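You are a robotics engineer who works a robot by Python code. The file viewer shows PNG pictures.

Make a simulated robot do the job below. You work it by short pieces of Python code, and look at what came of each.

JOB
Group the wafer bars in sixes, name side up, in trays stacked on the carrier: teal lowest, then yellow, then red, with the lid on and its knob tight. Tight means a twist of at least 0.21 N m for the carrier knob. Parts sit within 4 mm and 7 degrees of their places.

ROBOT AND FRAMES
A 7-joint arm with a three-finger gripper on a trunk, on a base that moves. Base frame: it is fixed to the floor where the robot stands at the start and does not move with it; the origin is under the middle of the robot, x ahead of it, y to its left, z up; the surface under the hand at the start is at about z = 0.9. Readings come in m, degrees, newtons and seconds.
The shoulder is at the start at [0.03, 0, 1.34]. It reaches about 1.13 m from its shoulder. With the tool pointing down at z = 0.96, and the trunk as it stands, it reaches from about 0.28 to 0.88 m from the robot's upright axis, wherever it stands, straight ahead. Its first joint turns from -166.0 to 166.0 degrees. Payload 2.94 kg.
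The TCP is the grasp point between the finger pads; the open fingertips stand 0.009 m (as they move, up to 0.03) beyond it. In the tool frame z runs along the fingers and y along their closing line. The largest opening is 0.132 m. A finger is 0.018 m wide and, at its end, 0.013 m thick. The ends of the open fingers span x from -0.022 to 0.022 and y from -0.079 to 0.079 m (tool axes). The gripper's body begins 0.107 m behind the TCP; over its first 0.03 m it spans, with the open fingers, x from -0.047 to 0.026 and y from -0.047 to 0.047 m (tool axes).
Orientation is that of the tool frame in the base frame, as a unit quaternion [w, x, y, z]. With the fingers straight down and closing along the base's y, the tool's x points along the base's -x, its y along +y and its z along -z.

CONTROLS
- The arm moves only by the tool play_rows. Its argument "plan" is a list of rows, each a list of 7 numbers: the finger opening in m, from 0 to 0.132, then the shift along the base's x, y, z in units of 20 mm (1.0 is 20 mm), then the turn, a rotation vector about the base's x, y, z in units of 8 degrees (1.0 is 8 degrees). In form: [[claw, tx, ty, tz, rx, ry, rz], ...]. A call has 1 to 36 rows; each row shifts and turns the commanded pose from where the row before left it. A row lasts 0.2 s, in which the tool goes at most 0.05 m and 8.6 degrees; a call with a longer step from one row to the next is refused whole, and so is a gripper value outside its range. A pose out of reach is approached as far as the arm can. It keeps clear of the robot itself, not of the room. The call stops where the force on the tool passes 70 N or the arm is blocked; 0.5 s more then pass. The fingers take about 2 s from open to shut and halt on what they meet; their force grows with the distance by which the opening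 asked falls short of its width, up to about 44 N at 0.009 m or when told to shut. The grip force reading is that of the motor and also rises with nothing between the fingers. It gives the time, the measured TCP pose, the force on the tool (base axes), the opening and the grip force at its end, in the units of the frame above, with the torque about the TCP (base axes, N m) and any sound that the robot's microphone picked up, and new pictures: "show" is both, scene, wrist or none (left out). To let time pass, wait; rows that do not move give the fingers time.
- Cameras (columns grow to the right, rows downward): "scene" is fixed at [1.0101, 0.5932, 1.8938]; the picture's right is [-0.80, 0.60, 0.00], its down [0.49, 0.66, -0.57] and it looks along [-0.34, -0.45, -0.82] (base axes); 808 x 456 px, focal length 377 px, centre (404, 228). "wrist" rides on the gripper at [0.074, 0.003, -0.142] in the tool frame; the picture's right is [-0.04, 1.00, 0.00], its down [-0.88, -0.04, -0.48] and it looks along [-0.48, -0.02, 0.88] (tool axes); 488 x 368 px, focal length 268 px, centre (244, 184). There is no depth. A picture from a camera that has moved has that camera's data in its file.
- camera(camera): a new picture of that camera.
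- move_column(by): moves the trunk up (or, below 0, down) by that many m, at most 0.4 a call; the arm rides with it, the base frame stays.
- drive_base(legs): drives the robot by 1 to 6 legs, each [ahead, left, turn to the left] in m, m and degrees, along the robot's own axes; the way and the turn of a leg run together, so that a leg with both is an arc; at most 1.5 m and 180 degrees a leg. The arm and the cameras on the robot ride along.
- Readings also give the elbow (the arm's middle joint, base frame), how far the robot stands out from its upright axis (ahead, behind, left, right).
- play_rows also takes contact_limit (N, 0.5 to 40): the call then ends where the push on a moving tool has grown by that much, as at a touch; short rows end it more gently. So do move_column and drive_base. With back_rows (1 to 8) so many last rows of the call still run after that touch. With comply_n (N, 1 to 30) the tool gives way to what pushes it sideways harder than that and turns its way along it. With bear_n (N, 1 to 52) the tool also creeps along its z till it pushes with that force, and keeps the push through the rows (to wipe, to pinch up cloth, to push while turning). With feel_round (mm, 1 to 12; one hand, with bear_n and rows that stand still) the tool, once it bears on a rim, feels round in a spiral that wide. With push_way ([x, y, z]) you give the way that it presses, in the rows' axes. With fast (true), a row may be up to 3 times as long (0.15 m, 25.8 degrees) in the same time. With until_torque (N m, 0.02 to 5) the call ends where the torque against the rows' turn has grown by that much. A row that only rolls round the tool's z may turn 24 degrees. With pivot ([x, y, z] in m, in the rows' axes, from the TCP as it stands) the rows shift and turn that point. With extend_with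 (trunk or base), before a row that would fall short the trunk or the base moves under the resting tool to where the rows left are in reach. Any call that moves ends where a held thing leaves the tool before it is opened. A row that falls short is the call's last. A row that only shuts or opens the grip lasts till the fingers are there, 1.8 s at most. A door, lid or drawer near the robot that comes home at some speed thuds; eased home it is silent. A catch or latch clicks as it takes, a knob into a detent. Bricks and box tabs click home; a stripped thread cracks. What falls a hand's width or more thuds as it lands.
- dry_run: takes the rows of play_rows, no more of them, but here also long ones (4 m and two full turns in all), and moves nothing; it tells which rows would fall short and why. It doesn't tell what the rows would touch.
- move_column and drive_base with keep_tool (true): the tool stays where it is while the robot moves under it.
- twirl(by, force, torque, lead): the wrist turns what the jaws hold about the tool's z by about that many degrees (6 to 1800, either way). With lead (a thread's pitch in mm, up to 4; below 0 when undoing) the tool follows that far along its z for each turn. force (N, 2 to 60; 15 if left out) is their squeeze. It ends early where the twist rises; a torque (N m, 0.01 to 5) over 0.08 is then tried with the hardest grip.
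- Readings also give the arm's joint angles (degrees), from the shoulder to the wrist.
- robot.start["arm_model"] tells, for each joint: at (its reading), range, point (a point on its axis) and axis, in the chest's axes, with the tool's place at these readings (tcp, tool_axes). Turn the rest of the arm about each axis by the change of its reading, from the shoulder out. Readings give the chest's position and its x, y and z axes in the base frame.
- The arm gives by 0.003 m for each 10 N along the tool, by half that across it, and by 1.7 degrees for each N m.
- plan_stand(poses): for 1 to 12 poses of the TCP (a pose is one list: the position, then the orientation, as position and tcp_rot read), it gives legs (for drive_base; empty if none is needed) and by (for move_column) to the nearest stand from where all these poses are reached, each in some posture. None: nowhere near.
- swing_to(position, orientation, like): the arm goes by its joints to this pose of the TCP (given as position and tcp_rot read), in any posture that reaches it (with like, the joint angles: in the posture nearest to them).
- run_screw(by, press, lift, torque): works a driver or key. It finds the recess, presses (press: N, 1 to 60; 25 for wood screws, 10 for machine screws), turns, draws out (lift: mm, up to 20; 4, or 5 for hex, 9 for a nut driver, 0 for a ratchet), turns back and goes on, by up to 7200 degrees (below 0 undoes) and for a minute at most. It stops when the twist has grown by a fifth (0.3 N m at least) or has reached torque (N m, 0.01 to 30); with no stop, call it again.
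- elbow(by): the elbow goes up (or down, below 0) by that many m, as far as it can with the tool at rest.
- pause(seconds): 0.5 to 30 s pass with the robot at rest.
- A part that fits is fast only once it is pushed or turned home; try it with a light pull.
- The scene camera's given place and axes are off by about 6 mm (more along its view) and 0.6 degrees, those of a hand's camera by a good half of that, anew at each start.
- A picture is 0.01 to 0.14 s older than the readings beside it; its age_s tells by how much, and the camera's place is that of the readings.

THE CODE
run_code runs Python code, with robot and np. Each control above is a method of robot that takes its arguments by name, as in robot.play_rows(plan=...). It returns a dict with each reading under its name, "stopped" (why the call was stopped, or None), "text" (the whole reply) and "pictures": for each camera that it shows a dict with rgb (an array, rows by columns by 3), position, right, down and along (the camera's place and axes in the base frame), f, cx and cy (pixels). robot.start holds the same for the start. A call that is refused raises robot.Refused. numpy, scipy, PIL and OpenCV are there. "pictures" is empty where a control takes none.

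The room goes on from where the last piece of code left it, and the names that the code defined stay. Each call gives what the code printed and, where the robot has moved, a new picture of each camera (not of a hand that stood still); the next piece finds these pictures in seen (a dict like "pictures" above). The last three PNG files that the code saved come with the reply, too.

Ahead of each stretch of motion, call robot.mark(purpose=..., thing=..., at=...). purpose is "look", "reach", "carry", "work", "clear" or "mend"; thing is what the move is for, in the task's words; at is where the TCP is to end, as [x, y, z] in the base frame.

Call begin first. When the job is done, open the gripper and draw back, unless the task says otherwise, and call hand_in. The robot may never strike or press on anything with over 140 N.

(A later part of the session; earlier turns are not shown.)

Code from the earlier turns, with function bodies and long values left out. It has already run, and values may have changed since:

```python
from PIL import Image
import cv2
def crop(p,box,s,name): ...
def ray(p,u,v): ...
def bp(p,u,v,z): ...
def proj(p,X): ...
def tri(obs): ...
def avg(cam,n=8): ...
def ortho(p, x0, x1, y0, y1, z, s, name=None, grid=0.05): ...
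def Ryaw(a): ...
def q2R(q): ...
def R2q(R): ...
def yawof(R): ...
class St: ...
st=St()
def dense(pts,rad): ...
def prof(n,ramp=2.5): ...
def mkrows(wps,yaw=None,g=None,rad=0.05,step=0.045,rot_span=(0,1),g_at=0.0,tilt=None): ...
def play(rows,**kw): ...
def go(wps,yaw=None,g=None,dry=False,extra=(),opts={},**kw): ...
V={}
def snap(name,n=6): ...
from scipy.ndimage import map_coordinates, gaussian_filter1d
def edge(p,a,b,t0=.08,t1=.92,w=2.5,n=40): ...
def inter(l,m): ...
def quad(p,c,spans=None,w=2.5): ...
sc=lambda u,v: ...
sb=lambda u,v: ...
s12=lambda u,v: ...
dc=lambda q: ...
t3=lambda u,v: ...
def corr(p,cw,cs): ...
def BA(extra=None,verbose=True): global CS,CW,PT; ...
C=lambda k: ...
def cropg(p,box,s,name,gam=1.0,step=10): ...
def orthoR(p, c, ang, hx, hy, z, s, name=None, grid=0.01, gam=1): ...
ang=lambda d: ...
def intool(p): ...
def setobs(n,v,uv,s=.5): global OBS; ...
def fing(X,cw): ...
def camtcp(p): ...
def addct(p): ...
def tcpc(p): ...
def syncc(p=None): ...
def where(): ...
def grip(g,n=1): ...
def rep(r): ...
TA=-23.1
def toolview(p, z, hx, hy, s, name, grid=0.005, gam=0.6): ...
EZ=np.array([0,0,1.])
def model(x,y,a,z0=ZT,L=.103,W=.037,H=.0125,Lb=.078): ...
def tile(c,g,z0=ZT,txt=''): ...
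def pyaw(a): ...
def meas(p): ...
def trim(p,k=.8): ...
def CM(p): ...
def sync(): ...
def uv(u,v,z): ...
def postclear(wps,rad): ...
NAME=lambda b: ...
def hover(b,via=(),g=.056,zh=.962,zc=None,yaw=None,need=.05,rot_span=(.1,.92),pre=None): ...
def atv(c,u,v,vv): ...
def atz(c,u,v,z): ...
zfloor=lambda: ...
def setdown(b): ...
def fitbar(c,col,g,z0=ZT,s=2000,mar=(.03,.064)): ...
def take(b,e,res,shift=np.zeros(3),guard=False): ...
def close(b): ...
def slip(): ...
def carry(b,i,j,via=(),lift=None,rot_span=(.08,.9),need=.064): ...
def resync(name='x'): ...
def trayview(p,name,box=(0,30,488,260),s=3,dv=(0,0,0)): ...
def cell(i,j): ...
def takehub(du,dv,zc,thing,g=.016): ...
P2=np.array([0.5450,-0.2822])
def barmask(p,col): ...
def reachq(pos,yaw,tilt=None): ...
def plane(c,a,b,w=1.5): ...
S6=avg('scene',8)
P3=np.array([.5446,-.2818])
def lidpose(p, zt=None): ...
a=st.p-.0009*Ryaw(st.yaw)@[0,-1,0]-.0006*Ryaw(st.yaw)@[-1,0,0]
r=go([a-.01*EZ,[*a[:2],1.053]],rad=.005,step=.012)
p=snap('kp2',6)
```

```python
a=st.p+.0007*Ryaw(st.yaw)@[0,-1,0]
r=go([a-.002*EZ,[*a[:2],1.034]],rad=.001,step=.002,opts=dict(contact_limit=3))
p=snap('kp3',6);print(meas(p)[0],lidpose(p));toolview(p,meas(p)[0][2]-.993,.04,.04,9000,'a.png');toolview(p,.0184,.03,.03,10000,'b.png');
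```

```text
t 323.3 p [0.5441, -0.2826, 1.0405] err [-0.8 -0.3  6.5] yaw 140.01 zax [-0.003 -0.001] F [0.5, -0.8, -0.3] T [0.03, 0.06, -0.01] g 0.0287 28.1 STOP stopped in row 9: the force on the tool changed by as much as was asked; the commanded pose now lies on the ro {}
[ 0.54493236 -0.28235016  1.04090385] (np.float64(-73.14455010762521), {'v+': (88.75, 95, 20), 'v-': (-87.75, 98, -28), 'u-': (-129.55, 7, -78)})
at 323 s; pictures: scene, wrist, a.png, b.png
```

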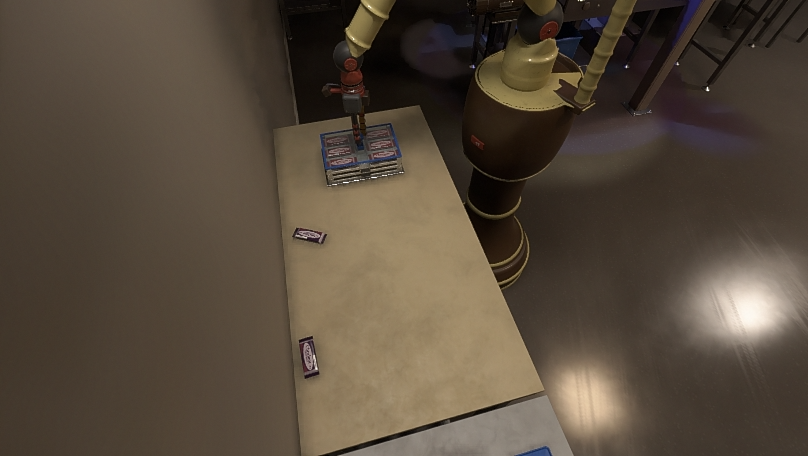

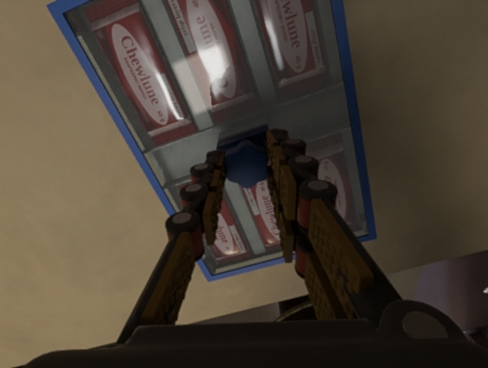

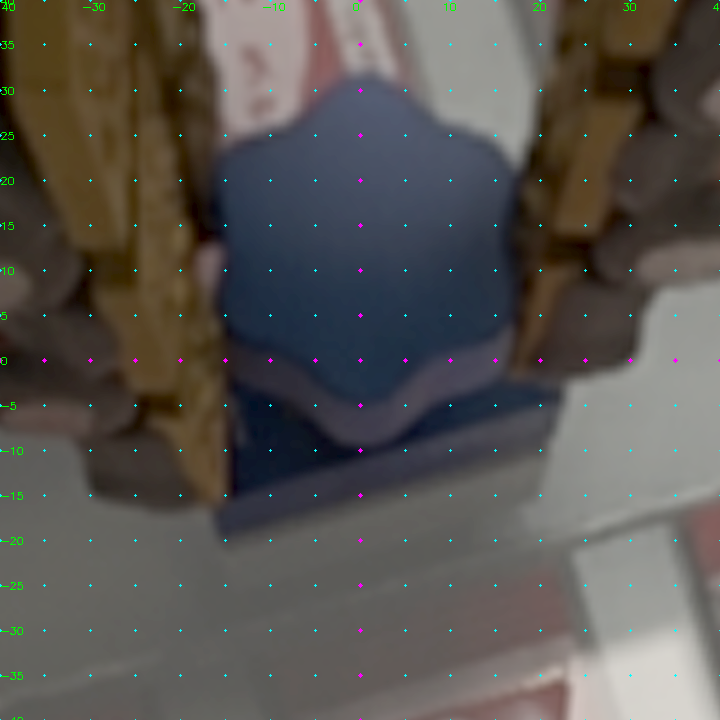

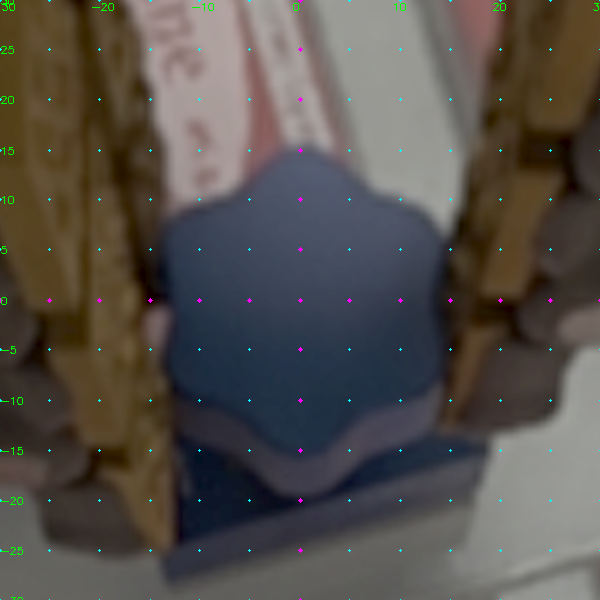

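```python
ims=[]
for k in('kh','kp','kp2','kp3'):
    q=toolview(V[k],.0184,.01,.01,1000,None);ims.append(orthoR(q,(0,0),0,.018,.025,-.0184,11000,None,.005,.45))
    im=orthoR(q,(0,0),0,.002,.025,-.0184,4000,None,0).astype(float).mean(1);print(k,np.round(im[152:192:2,2]),np.round(im[152:192:2,0]),np.round(im[28:48:2,0]))
Image.fromarray(np.hstack(ims)).save('a.png')
```

```text
kh [87. 89. 91. 86. 73. 59. 49. 45. 44. 42. 39. 38. 40. 43. 43. 42. 42. 43.
 44. 45.] [51. 52. 54. 50. 40. 32. 28. 30. 32. 33. 33. 37. 45. 54. 60. 61. 62. 64.
 66. 68.] [106. 106. 104.  97.  83.  66.  56.  50.  50.  49.]
kp [ 27.  27.  26.  25.  26.  30.  35.  37.  37.  37.  38.  45.  61.  78.
  82.  75.  74.  93. 111. 120.] [  8.   8.   8.   8.  11.  17.  24.  28.  28.  27.  26.  28.  39.  51.
  55.  55.  65.  95. 121. 135.] [108. 110. 110. 104.  86.  63.  47.  39.  39.  39.]
kp2 [27. 27. 26. 25. 25. 27. 30. 31. 30. 29. 30. 31. 30. 23. 15. 12. 13. 14.
 14. 14.] [ 7.  7.  7.  8. 10. 15. 21. 24. 25. 24. 25. 27. 25. 16.  7.  3.  3.  3.
  3.  3.] [115. 119. 118. 110.  92.  68.  52.  42.  40.  39.]
kp3 [29. 29. 28. 27. 26. 28. 30. 33. 33. 33. 33. 32. 28. 18. 12. 15. 21. 25.
 26. 25.] [ 8.  9.  9.  9. 10. 14. 20. 24. 24. 25. 26. 25. 20. 10.  5.  7. 13. 17.
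 18. 18.] [121. 117. 114. 110.  95.  72.  54.  44.  41.  41.]
at 323 s; pictures: a.png
```

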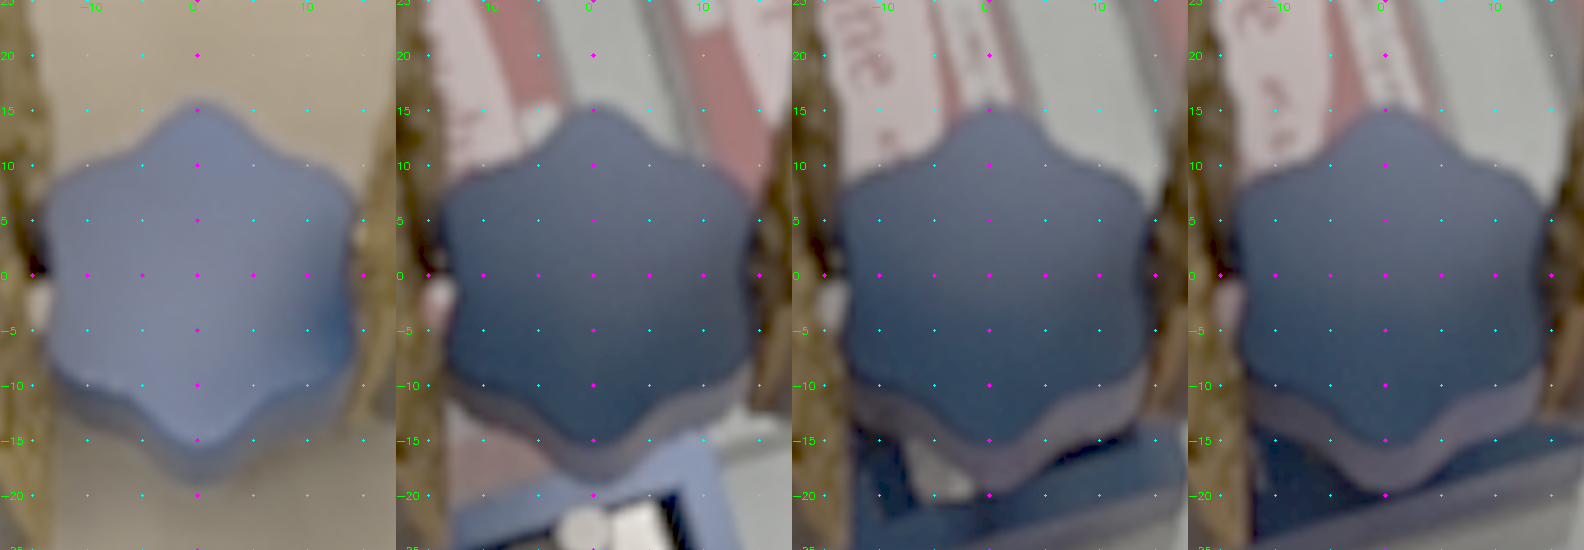

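```python
robot.mark(purpose='work',thing='carrier knob',at=[*st.p[:2],1.038])
steps=[5,10]+[14]*13+[10,8]+[6]*18
r=play([[.022,0,0,0,0,0,-s/8] for s in steps],bear_n=4,until_torque=.15);print(sum(steps));print(r['text'])
p=snap('kt1',4);print(meas(p)[0]);toolview(p,.0184,.03,.03,10000,'b.png');
```

```text
323
time: 330.7
position: [0.5444, -0.2813, 1.0396]
tcp_rot: [0.001, 1.0, -0.028, -0.001]
ft_force: [-1.8, -1.5, 5.3]
torque: [0.01, 0.0, 0.0]
grip_width: 0.0293
grip_force: 28.1
joint angles: [23.2, 22.0, 37.0, 86.3, -0.3, 34.6, 160.7]
elbow: [0.2894, -0.175, 1.6287]
joints allow a turn about the tool's z of: [10.0, -330.0]
trunk travel left (down, up): [-0.404, 0.136]
robot x, y, heading: [-0.0147, -0.0597, 0.3]
stands out: [0.651, 0.292, 0.271, 0.284]
chest position: [-0.007, -0.0636, 1.3393]
chest axes: [[0.9999, 0.0094, -0.0041], [-0.0094, 1.0, 0.0014], [0.0041, -0.0013, 1.0]]
[ 0.54445429 -0.2819339   1.03922438]
at 331 s; pictures: scene, wrist, b.png
```

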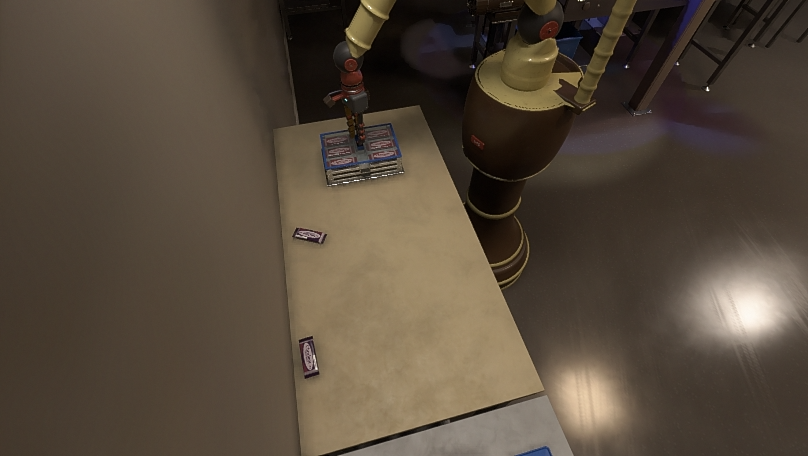

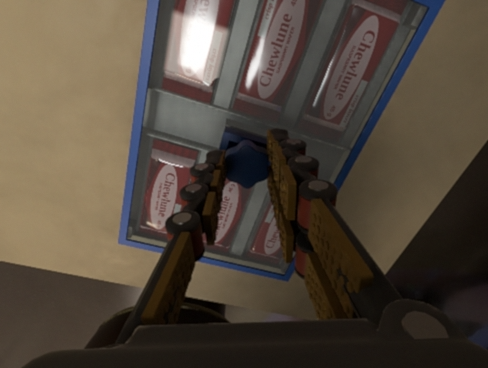

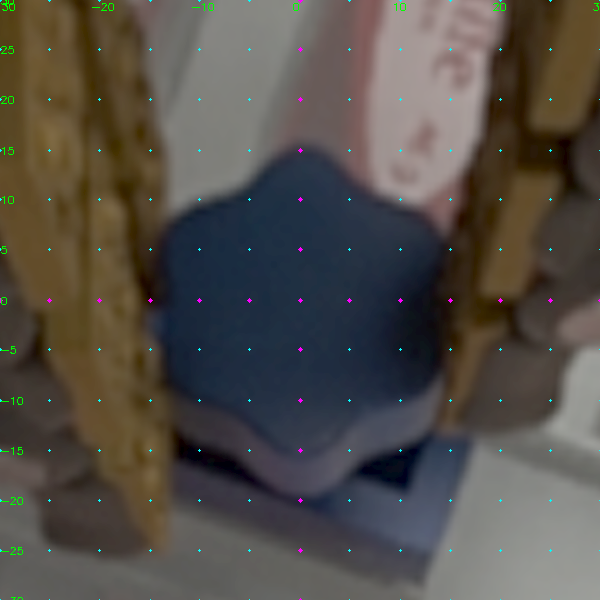

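```python
def back(deg=300,up=.0012):
    r=play([[.039,0,0,up/.02,0,0,0],[.039,0,0,0,0,0,0]]);assert r['grip_width']>.036
    n=int(np.ceil(deg/23.))+1;f=np.diff(np.r_[0,prof(n,1.0)])*deg
    r=play([[.039,0,0,0,0,0,float(s/8)] for s in f]);rep(r);assert not r['stopped']
back()
p=snap('kb',4);print(meas(p)[0]);toolview(p,.0184,.03,.03,10000,'a.png');
```

```text
t 335.0 p [0.5445, -0.2813, 1.0394] err [ 0.4  1.3 -1.1] yaw 116.91 zax [-0.002  0.001] F [0.3, 0.1, -0.5] T [0.0, -0.01, 0.0] g 0.0393 0.0   {}
[ 0.54509615 -0.28171951  1.03864665]
at 335 s; pictures: scene, wrist, a.png
```

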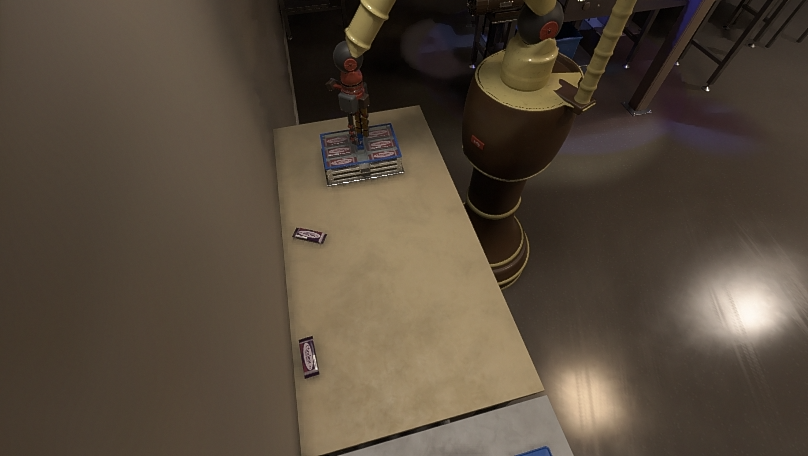

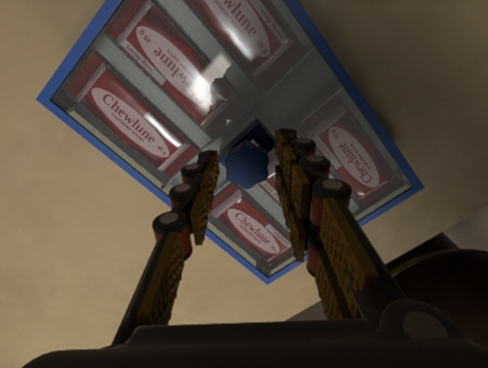

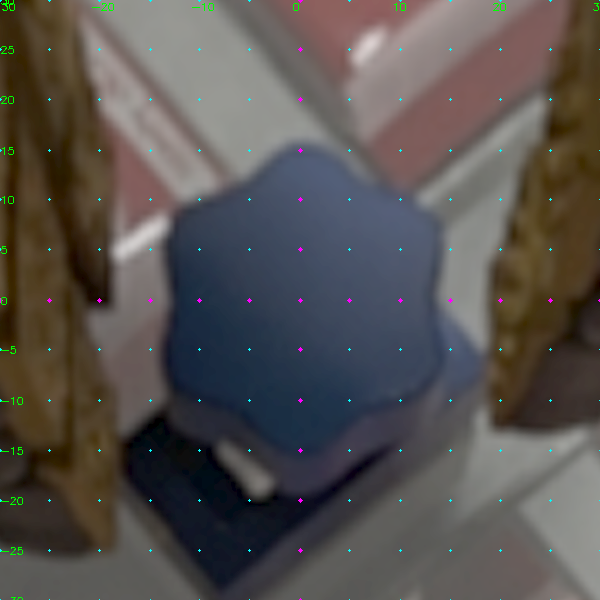

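```python
def stroke(tq=.15):
    r=grip(.022);assert r['grip_force']>15
    steps=[4,7]+[8.55]*33+[6.85]
    r=play([[.022,0,0,0,0,0,-s/8] for s in steps],bear_n=3,until_torque=tq);rep(r);print(r['stopped']);return r
r=stroke()
p=snap('kt2',4);print(meas(p)[0]);toolview(p,.0184,.03,.03,10000,'b.png');
```

```text
t 336.5 p [0.5442, -0.281, 1.0395] err [ 0.1  1.6 -1. ] yaw 116.82 zax [-0.002  0.001] F [0.4, 0.8, -0.1] T [0.07, 0.11, 0.02] g 0.0291 25.5   {'mean force': [-0.19, 0.33, -0.06]}
t 344.1 p [0.5444, -0.2819, 1.0401] err [ 0.3  0.7 -0.4] yaw 176.79 zax [-0.004 -0.002] F [-2.3, -1.6, 3.5] T [-0.05, -0.09, 0.03] g 0.0291 26.1   {}
None
[ 0.54483851 -0.2819765   1.03883348]
at 344 s; pictures: scene, wrist, b.png
```

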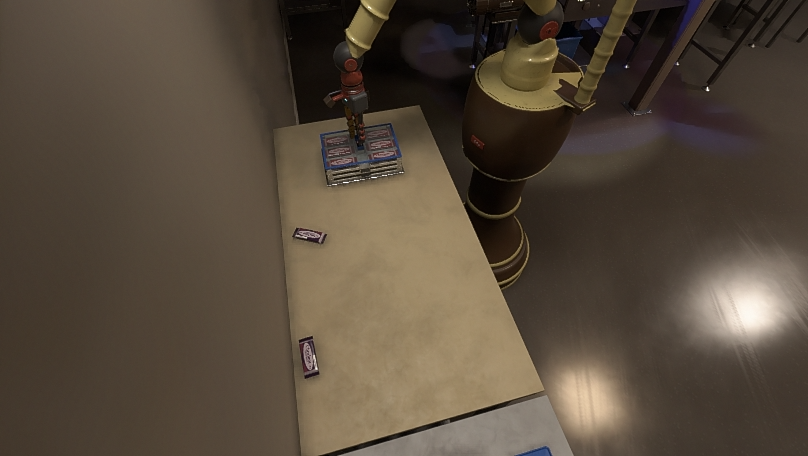

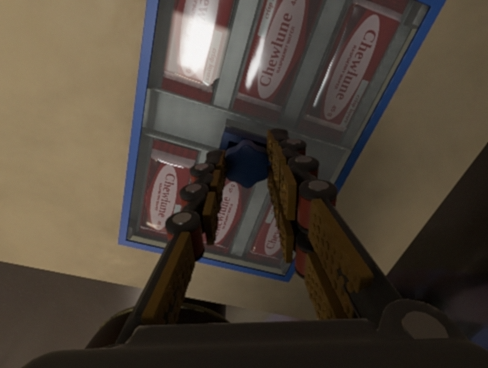

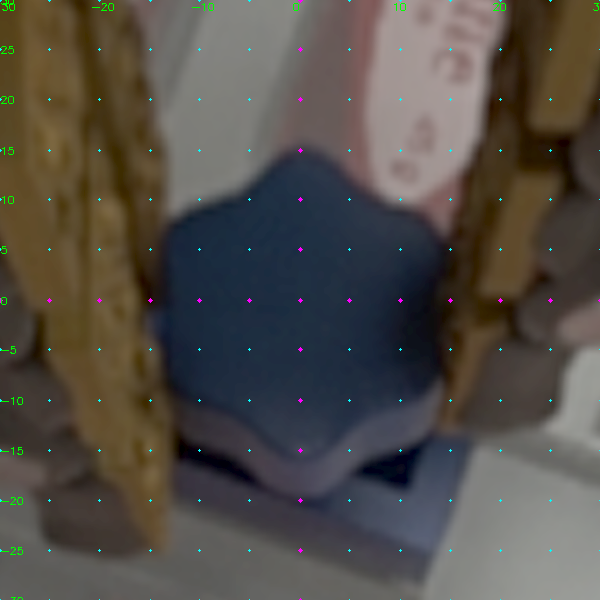

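```python
def reg(pa,pb,zt,mask,s=2000,hx=.13,hy=.13):
    q=toolview(pa,zt,.01,.01,1000,None);A=orthoR(q,(0,0),0,hx,hy,-zt,s,None,0);q['rgb']=pb['rgb'];B=orthoR(q,(0,0),0,hx,hy,-zt,s,None,0)
    f=lambda x:np.log(x.astype(np.float32)[...,2]+10)-np.log(x.astype(np.float32)[...,0]+10)
    m=mask(A);cc,W=cv2.findTransformECC(f(A),f(B),np.eye(2,3,dtype=np.float32),cv2.MOTION_AFFINE,(3,200,1e-7),m.astype(np.uint8),3)
    sc_=np.sqrt(np.linalg.det(W[:,:2]));c=np.array([hx*s,hy*s]);return round(cc,4),'closer by mm',round((1-1/sc_)*(143.2+zt*1000),2),'shift',np.round((W[:,:2]@c+W[:,2]-c)/s*1000*[1,-1],2)
bm=lambda A:cv2.dilate(((A[...,2].astype(int)-A[...,0]>45)).astype(np.uint8),np.ones((13,13),np.uint8))&cv2.erode((A.sum(2)>10).astype(np.uint8),np.ones((15,15),np.uint8))
print(reg(V['kt1'],V['kt2'],1.039-.982,bm))
print(reg(V['kt1'],V['kt2'],.0184,lambda A:np.ones(A.shape[:2]),s=5000,hx=.014,hy=.018))
print(reg(V['kp2'],V['kp3'],1.047-.982,bm))
for k in('kp3','kt1','kb','kt2'):print(k,lidpose(V[k],1.04))
ims=[]
for k in('kp3','kt1','kb','kt2'):
    q=toolview(V[k],.0184,.01,.01,1000,None);ims.append(orthoR(q,(0,0),0,.018,.03,-.0184,11000,None,.005,.45))
Image.fromarray(np.hstack(ims)).save('a.png')
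```

```text
(0.9984, 'closer by mm', np.float32(1.99), 'shift', array([-0.54, -0.79]))
(0.994, 'closer by mm', np.float32(-0.5), 'shift', array([ 0.01, -0.21]))
Traceback (most recent call last):
  File "code89", line 10, in <module>
    print(reg(V['kp2'],V['kp3'],1.047-.982,bm))
          ~~~^^^^^^^^^^^^^^^^^^^^^^^^^^^^^^^^^
  File "code89", line 5, in reg
    m=mask(A);cc,W=cv2.findTransformECC(f(A),f(B),np.eye(2,3,dtype=np.float32),cv2.MOTION_AFFINE,(3,200,1e-7),m.astype(np.uint8),3)
                   ~~~~~~~~~~~~~~~~~~~~^^^^^^^^^^^^^^^^^^^^^^^^^^^^^^^^^^^^^^^^^^^^^^^^^^^^^^^^^^^^^^^^^^^^^^^^^^^^^^^^^^^^^^^^^^^^
cv2.error: OpenCV(4.12.0) /io/opencv/modules/video/src/ecc.cpp:589: error: (-7:Iterations do not converge) The algorithm stopped before its convergence. The correlation is going to be minimized. Images may be uncorrelated or non-overlapped in function 'findTransformECC'
at 344 s; pictures: none, as the robot has not moved
```

```python
def reg2(pa,pb,zt,s=2000,hx=.12,hy=.11):
    q=toolview(pa,zt,.01,.01,1000,None);m=np.ones((368,488,3),np.uint8)*255
    cv2.fillPoly(m,[np.array([(205,120),(300,120),(420,310),(488,310),(488,368),(0,368),(0,320),(115,320)],np.int32)],(0,0,0));m[:90,160:235]=0
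    A=orthoR(q,(0,0),0,hx,hy,-zt,s,None,0);q['rgb']=pb['rgb'];B=orthoR(q,(0,0),0,hx,hy,-zt,s,None,0);q['rgb']=m;M=cv2.erode((orthoR(q,(0,0),0,hx,hy,-zt,s,None,0)[...,0]>250).astype(np.uint8),np.ones((25,25),np.uint8))
    a=cv2.cvtColor(A,cv2.COLOR_RGB2GRAY);b=cv2.cvtColor(B,cv2.COLOR_RGB2GRAY);pts=cv2.goodFeaturesToTrack(a,150,.03,8,mask=M)
    p2,ok,_=cv2.calcOpticalFlowPyrLK(a,b,pts,None,winSize=(21,21),maxLevel=1);W,inl=cv2.estimateAffinePartial2D(pts,p2,ransacReprojThreshold=.6)
    sc_=np.hypot(*W[0,:2]);c=np.array([hx*s,hy*s]);return int(inl.sum()),len(pts),'closer by',round((1-1/sc_)*(143.2+zt*1000),2),np.round((W[:,:2]@c+W[:,2]-c)/s*1000*[1,-1],2)
print(reg2(V['kt1'],V['kt2'],1.039-.969))
for k in('kp3','kt1','kb','kt2'):print(k,lidpose(V[k],1.04))
ims=[]
for k in('kp3','kt1','kb','kt2'):
    q=toolview(V[k],.0184,.01,.01,1000,None);ims.append(orthoR(q,(0,0),0,.018,.03,-.0184,11000,None,.005,.45))
Image.fromarray(np.hstack(ims)).save('a.png')
cropg(avg('scene',12),(335,115,385,165),20,'b.png',.6)
cropg(S6,(433,320,463,350),20,'c.png',.6)
```

```text
(83, 100, 'closer by', np.float64(1.07), array([-0.15,  0.18]))
kp3 (np.float64(-73.14455010762521), {'v+': (88.25, 96, 19), 'v-': (-87.5, 98, -28), 'u-': (-128.8, 6, -79)})
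kt1 (np.float64(-109.89599097478413), {'v+': (88.75, 44, -38), 'v-': (-88.25, 77, 36), 'u-': (-130.8, 47, -38)})
kb (np.float64(-49.99242964021753), {'v+': (88.5, 102, 2), 'v-': (-88.25, 86, -40), 'u+': (131.05, 39, 44), 'u-': (-130.3, 37, -12)})
kt2 (np.float64(-109.91898864428947), {'v+': (89.0, 44, -38), 'v-': (-89.0, 77, 36), 'u-': (-131.55, 47, -38)})
at 344 s; pictures: a.png, b.png, c.png
```

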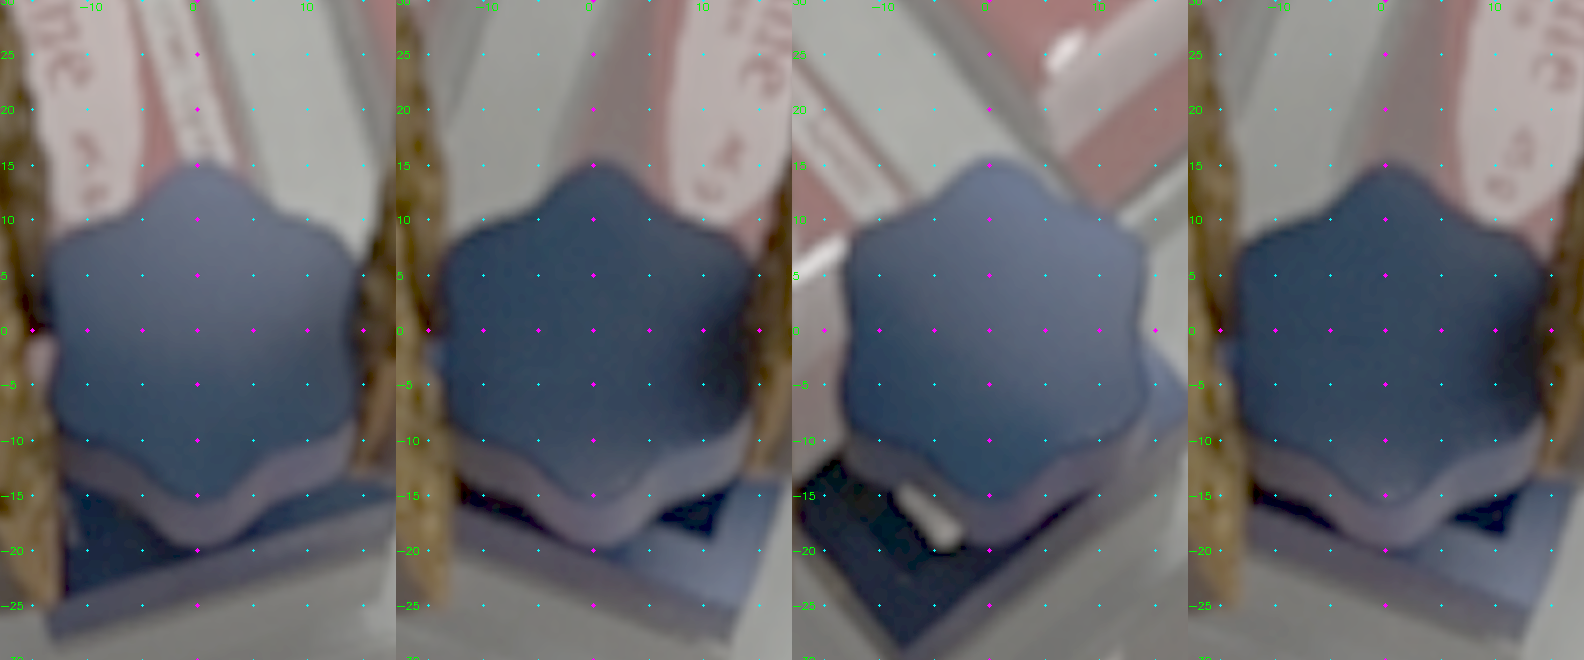

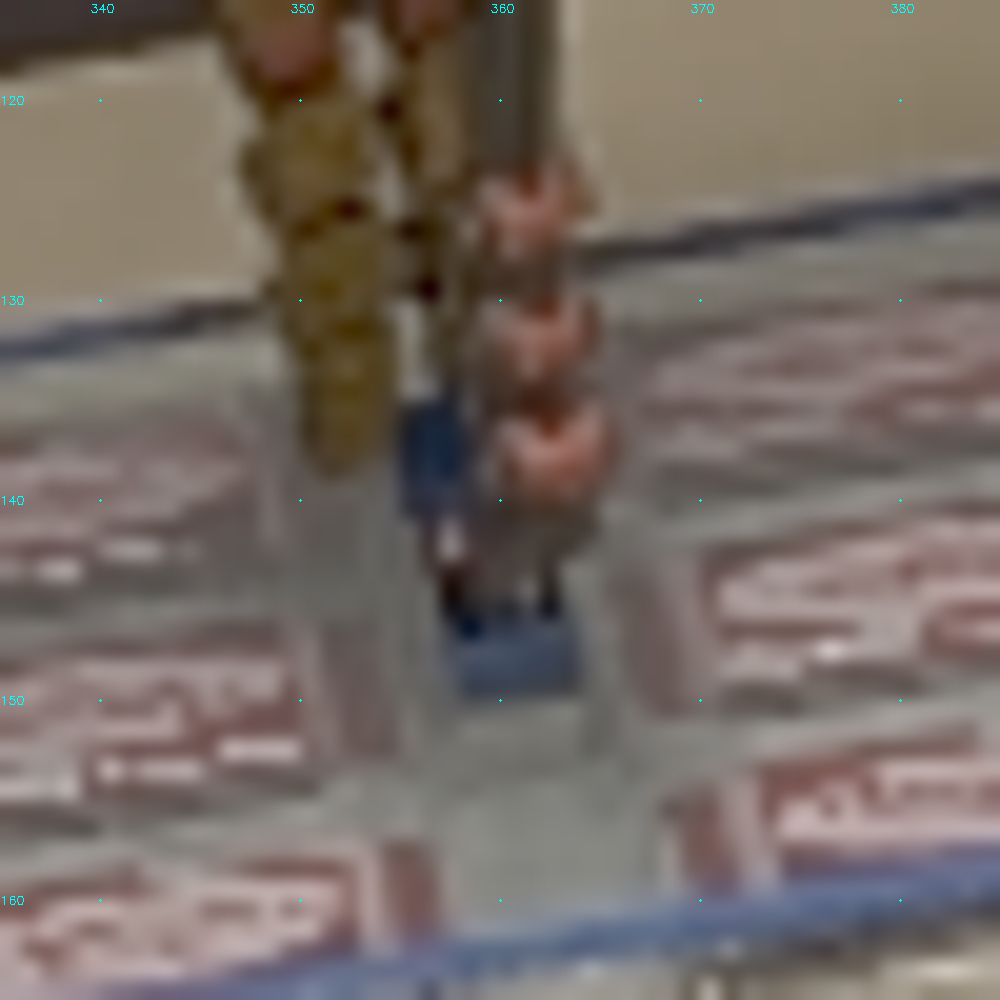

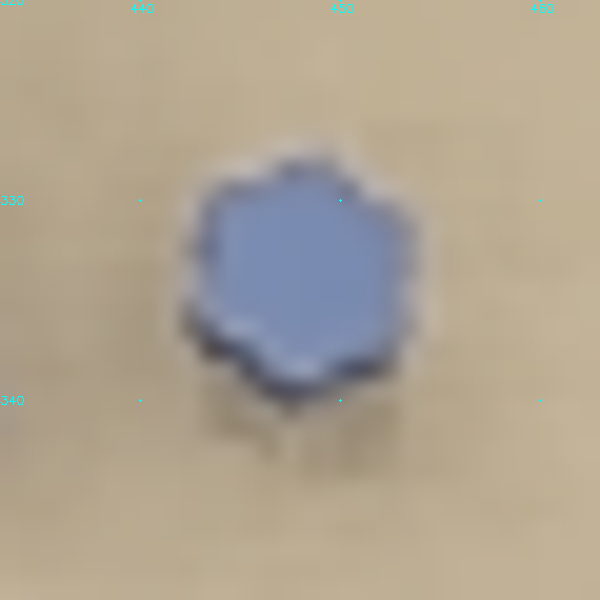

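```python
back(up=.0006);r=stroke()
p=snap('kt3',4);print(meas(p)[0],lidpose(p,1.04));toolview(p,.0184,.03,.03,10000,'b.png');print(r['text'])
```

```text
t 348.5 p [0.5426, -0.2822, 1.0377] err [-1.5  0.4 -2.8] yaw 116.97 zax [-0.002  0.004] F [-0.5, 0.3, 0.3] T [-0.01, 0.05, -0.03] g 0.0393 0.1   {}
t 350.2 p [0.5431, -0.282, 1.0378] err [-1.   0.6 -2.7] yaw 116.91 zax [-0.003 -0.001] F [1.8, 0.4, 1.8] T [-0.06, -0.03, 0.01] g 0.0293 26.2   {'mean force': [1.02, 0.09, 0.69]}
t 357.8 p [0.5441, -0.2829, 1.0375] err [ 0.  -0.3 -3. ] yaw 177.02 zax [-0.    -0.002] F [2.1, -0.4, 1.7] T [0.0, -0.1, 0.02] g 0.0293 25.6   {}
None
[ 0.54454124 -0.28254623  1.0375181 ] (np.float64(-110.0942800043816), {'v+': (89.5, 41, -37), 'v-': (-89.5, 76, 36), 'u-': (-133.8, 29, -55)})
time: 357.8
position: [0.5441, -0.2829, 1.0375]
tcp_rot: [0.001, 1.0, -0.026, 0.0]
ft_force: [2.1, -0.4, 1.7]
torque: [0.0, -0.1, 0.02]
grip_width: 0.0293
grip_force: 25.6
joint angles: [23.3, 22.1, 36.9, 86.7, -0.1, 34.0, 160.3]
elbow: [0.2924, -0.177, 1.6291]
joints allow a turn about the tool's z of: [10.0, -330.0]
trunk travel left (down, up): [-0.404, 0.136]
robot x, y, heading: [-0.0147, -0.0597, 0.3]
stands out: [0.65, 0.292, 0.272, 0.284]
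chest position: [-0.0046, -0.0633, 1.339]
chest axes: [[0.9999, 0.0094, -0.0049], [-0.0094, 1.0, 0.001], [0.0049, -0.0009, 1.0]]
at 358 s; pictures: scene, wrist, b.png
```

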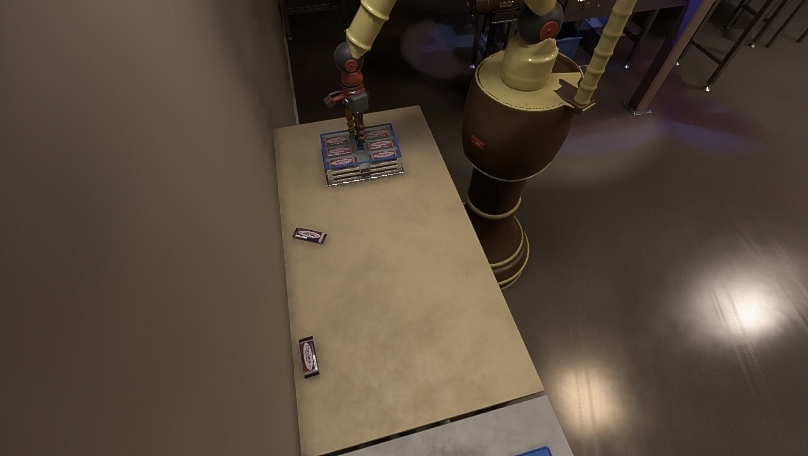

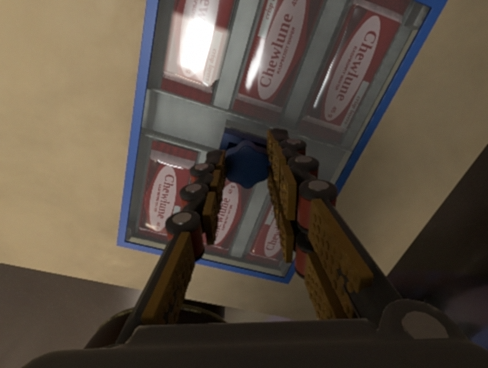

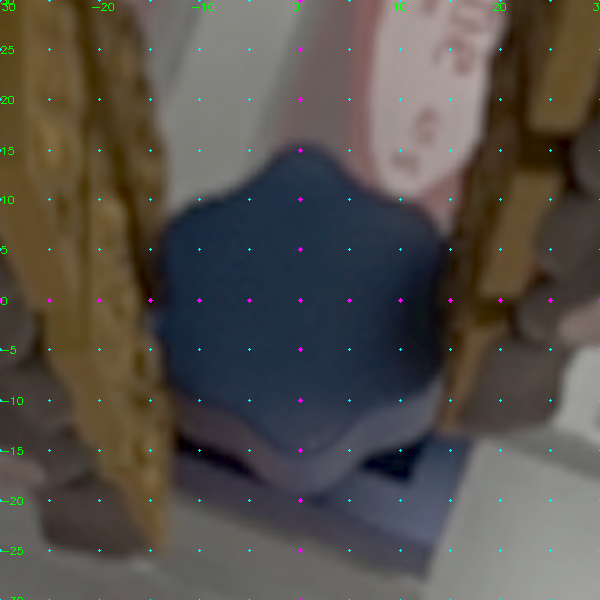

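```python
print(reg2(V['kt2'],V['kt3'],1.039-.969),reg(V['kt2'],V['kt3'],.0184,lambda A:np.ones(A.shape[:2]),s=5000,hx=.014,hy=.018))
back(up=.0005);r=stroke()
p=snap('kt4',4);print(meas(p)[0],lidpose(p,1.04));toolview(p,.0184,.03,.03,10000,'b.png');print(r['text'])
```

```text
(66, 99, 'closer by', np.float64(1.18), array([0.1 , 0.81])) (0.9929, 'closer by mm', np.float32(0.82), 'shift', array([0.05, 0.43]))
t 362.4 p [0.5444, -0.2824, 1.0366] err [ 0.3  0.2 -3.9] yaw 116.91 zax [-0.002  0.001] F [0.7, 0.2, 0.0] T [0.0, -0.04, -0.02] g 0.0391 0.0   {}
t 364.0 p [0.5444, -0.2813, 1.0385] err [ 0.3  1.3 -2. ] yaw 116.97 zax [-0.003  0.002] F [2.1, -0.3, -0.3] T [-0.03, -0.02, -0.02] g 0.0293 25.7   {'mean force': [0.83, 0.03, -0.08]}
t 371.6 p [0.5442, -0.2831, 1.0361] err [ 0.1 -0.5 -4.4] yaw 177.14 zax [0.    0.004] F [1.3, 0.8, 2.0] T [-0.1, -0.05, 0.05] g 0.0293 26.0   {}
None
[ 0.54456127 -0.28251175  1.03642296] (np.float64(-110.22809332820162), {'v+': (89.5, 44, -38), 'v-': (-91.0, 76, 36)})
time: 371.6
position: [0.5442, -0.2831, 1.0361]
tcp_rot: [-0.002, 1.0, -0.025, 0.0]
ft_force: [1.3, 0.8, 2.0]
torque: [-0.1, -0.05, 0.05]
grip_width: 0.0293
grip_force: 26.0
joint angles: [23.5, 22.4, 36.9, 86.5, 0.5, 34.1, 159.5]
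elbow: [0.2925, -0.1783, 1.6266]
joints allow a turn about the tool's z of: [10.0, -330.0]
trunk travel left (down, up): [-0.404, 0.136]
robot x, y, heading: [-0.0147, -0.0597, 0.3]
stands out: [0.651, 0.292, 0.272, 0.286]
chest position: [-0.0047, -0.0631, 1.3381]
chest axes: [[0.9999, 0.0094, -0.0049], [-0.0094, 1.0, 0.0009], [0.0049, -0.0009, 1.0]]
at 372 s; pictures: scene, wrist, b.png
```

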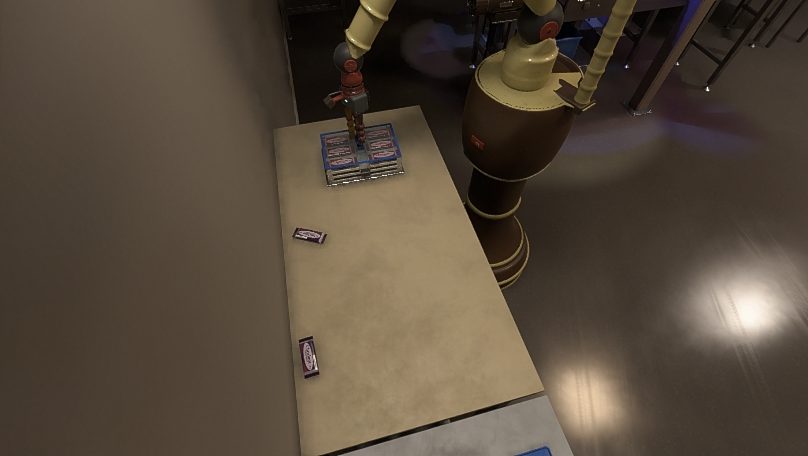

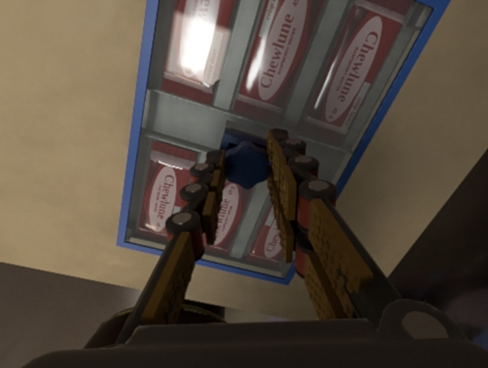

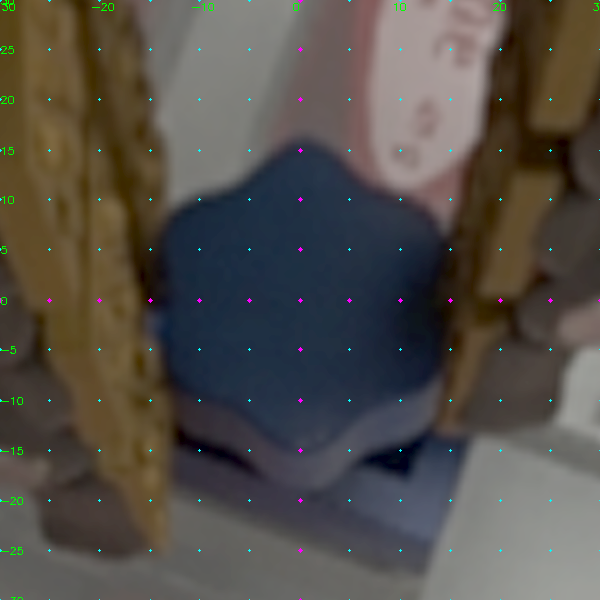

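```python
for k in('kt2','kt3','kt4'):
    print(k,reg2(V['kt1'],V[k],1.039-.969),reg(V['kt1'],V[k],.0184,lambda A:np.ones(A.shape[:2]),s=5000,hx=.014,hy=.018))
ims=[]
for k in('kt1','kt2','kt3','kt4'):
    q=toolview(V[k],.0184,.01,.01,1000,None);ims.append(orthoR(q,(0,-.005),0,.018,.03,-.0184,11000,None,.005,.45))
    im=orthoR(q,(0,0),0,.016,.03,-.0184,10000,None,0).astype(float)[...,0]
    def ed(c0,c1,lo,hi):
        pr=im[:,160+c0*10:160+c1*10].mean(1);g=abs(gaussian_filter1d(pr,4,order=1));a,b=int(300-hi*10),int(300-lo*10);return round(30-(a+g[a:b].argmax()+.5)/10,2)
    print(k,'knob far',ed(-1,1,13,18),ed(-9,-7,8,13),ed(7,9,8,13),'hub foot',ed(-9,-7,-24,-18.5),ed(-1,1,-26,-21),ed(7,9,-29,-24))
Image.fromarray(np.hstack(ims)).save('a.png')
```

```text
kt2 (83, 100, 'closer by', np.float64(1.07), array([-0.15,  0.18])) (0.994, 'closer by mm', np.float32(-0.5), 'shift', array([ 0.01, -0.21]))
kt3 (82, 100, 'closer by', np.float64(2.65), array([0.08, 1.09])) (0.9936, 'closer by mm', np.float32(0.32), 'shift', array([0.05, 0.21]))
kt4 (79, 100, 'closer by', np.float64(3.59), array([-0.32,  1.73])) (0.9886, 'closer by mm', np.float32(1.06), 'shift', array([0.06, 0.49]))
kt1 knob far 15.55 10.55 10.65 hub foot -22.25 -25.45 -28.45
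kt2 knob far 15.25 10.35 10.55 hub foot -22.35 -25.45 -28.25
kt3 knob far 15.75 10.75 11.05 hub foot -21.65 -24.15 -27.35
kt4 knob far 16.05 11.15 11.45 hub foot -21.25 -24.45 -27.25
at 372 s; pictures: a.png
```

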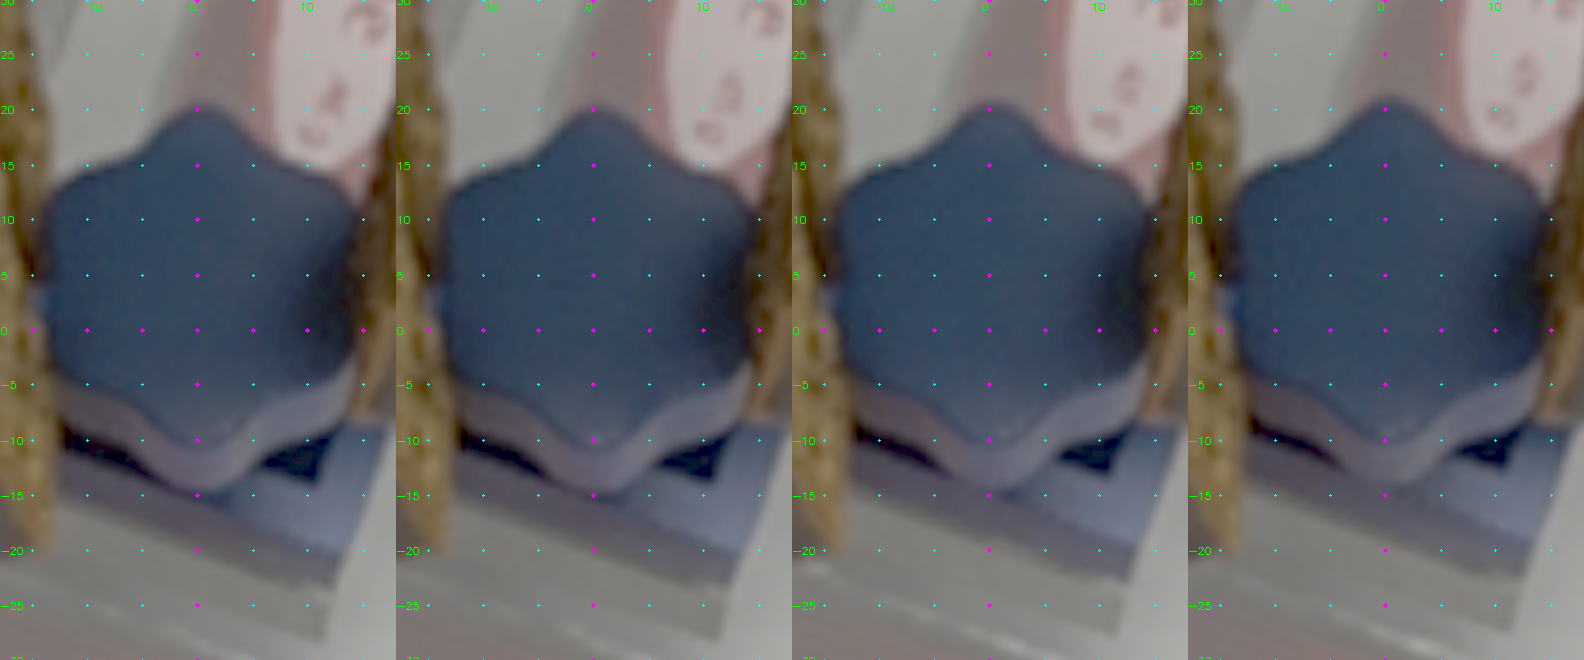

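```python
back(up=.0008);r=stroke()
p=snap('kt5',4);print(meas(p)[0],lidpose(p,1.036));toolview(p,.0184,.03,.03,10000,'b.png');print(r['text'])
```

```text
t 376.3 p [0.5444, -0.283, 1.0363] err [ 0.3 -0.4 -4.2] yaw 117.23 zax [-0.003  0.002] F [0.1, 0.3, 0.0] T [-0.05, 0.02, -0.02] g 0.0392 0.1   {}
t 377.8 p [0.5444, -0.2826, 1.0365] err [ 0.3  0.  -4. ] yaw 116.82 zax [-0.004  0.005] F [1.2, -0.2, -0.5] T [-0.03, -0.01, -0.04] g 0.029 25.9   {'mean force': [0.8, 0.2, 0.05]}
t 384.2 p [0.545, -0.2829, 1.0356] err [ 0.9 -0.3 -4.9] yaw -110.78 zax [-0.004 -0.001] F [-0.1, 2.0, 1.0] T [-0.03, -0.09, -0.09] g 0.029 26.4 STOP stopped in row 28: the torque grew by the amount asked; the commanded pose is now the measured one {}
stopped in row 28: the torque grew by the amount asked; the commanded pose is now the measured one
[ 0.54493267 -0.28163912  1.03468231] (np.float64(177.65210096883376), {'v+': (87.0, 53, 14), 'v-': (-89.75, 64, -20), 'u+': (131.05, 84, -1), 'u-': (-131.8, 84, -1)})
time: 384.2
position: [0.545, -0.2829, 1.0356]
tcp_rot: [-0.001, 0.823, 0.568, -0.002]
ft_force: [-0.1, 2.0, 1.0]
torque: [-0.03, -0.09, -0.09]
grip_width: 0.029
grip_force: 26.4
joint angles: [23.3, 22.5, 36.9, 86.3, -0.2, 34.2, 88.1]
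elbow: [0.2953, -0.1803, 1.624]
joints allow a turn about the tool's z of: [80.0, -260.0]
trunk travel left (down, up): [-0.404, 0.136]
robot x, y, heading: [-0.0147, -0.0597, 0.3]
stands out: [0.62, 0.292, 0.273, 0.284]
chest position: [-0.0066, -0.063, 1.3388]
chest axes: [[0.9999, 0.0093, -0.0047], [-0.0093, 1.0, 0.0007], [0.0047, -0.0007, 1.0]]
stopped in row 28: the torque grew by the amount asked; the commanded pose is now the measured one
at 384 s; pictures: scene, wrist, b.png
```

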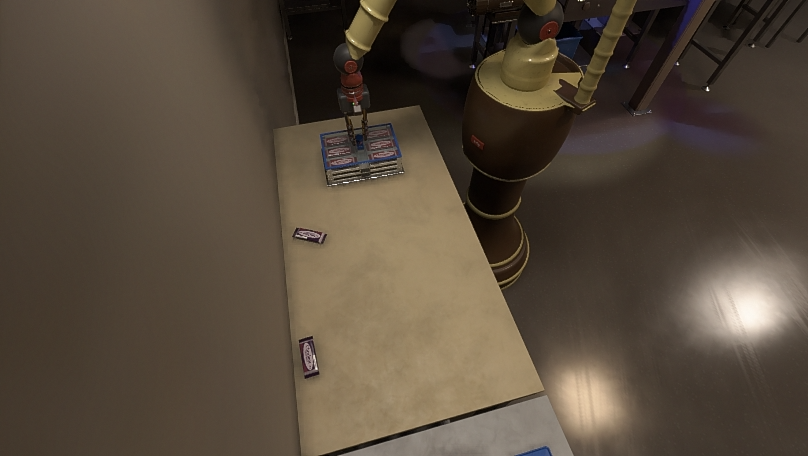

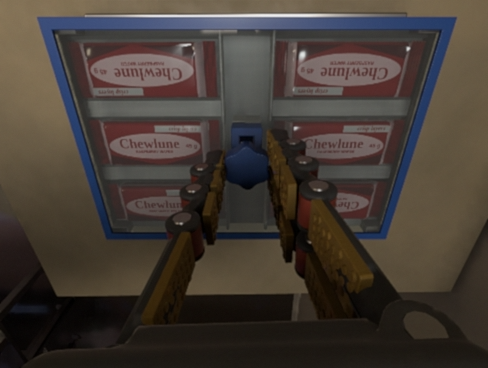

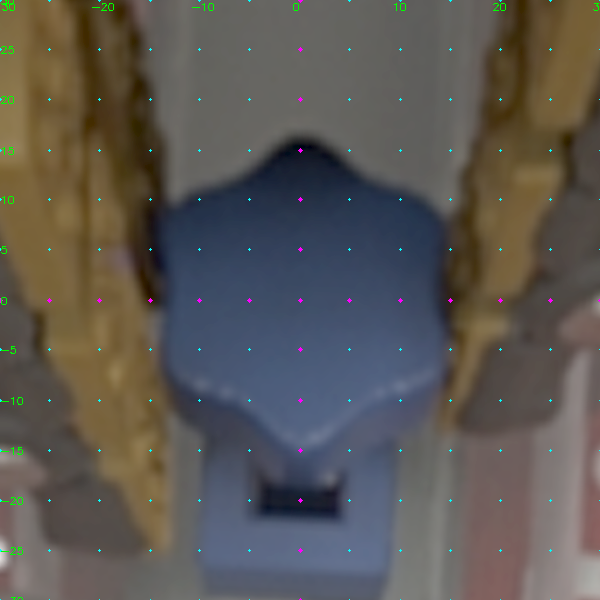

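```python
r=play([[.022,0,0,0,0,0,-1.5/8]]*4,until_torque=.42);rep(r);print(r['stopped'])
p=snap('kt6',4);toolview(p,.0184,.03,.03,10000,'b.png');
```

```text
t 385.6 p [0.545, -0.2829, 1.0356] err [ 0.9 -0.3 -4.9] yaw -115.99 zax [-0.004 -0.   ] F [0.8, 2.9, 0.6] T [0.02, -0.07, 0.22] g 0.029 26.0   {}
None
at 386 s; pictures: scene, wrist, b.png
```

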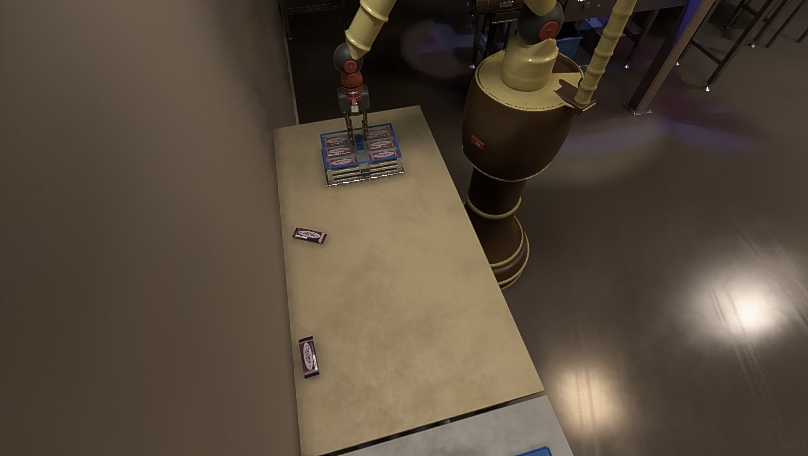

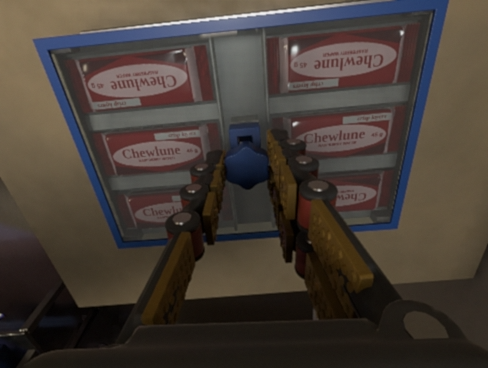

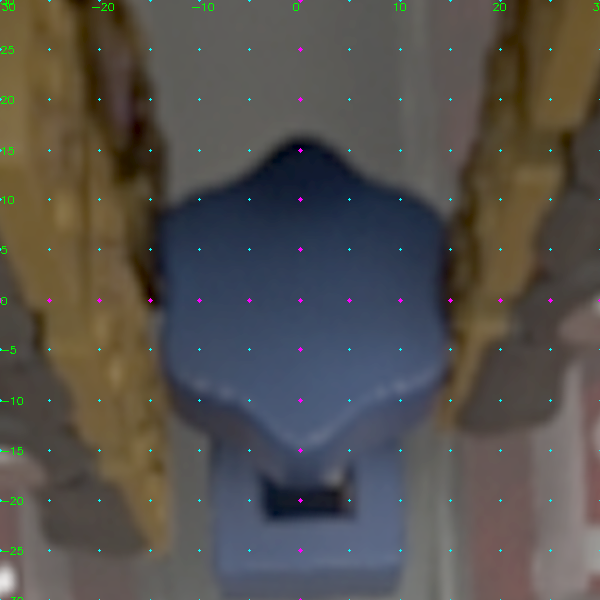

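```python
r=play([[.022,0,0,0,0,0,-1.5/8]]*6,until_torque=.17);rep(r);print(r['stopped'])
p=snap('kt7',4);toolview(p,.0184,.03,.03,10000,'b.png');
```

```text
t 387.0 p [0.545, -0.283, 1.0355] err [ 0.9 -0.4 -5. ] yaw -124.56 zax [-0.005  0.002] F [-2.4, 1.1, 0.4] T [-0.01, 0.08, 0.26] g 0.029 26.0   {}
None
at 387 s; pictures: scene, wrist, b.png
```

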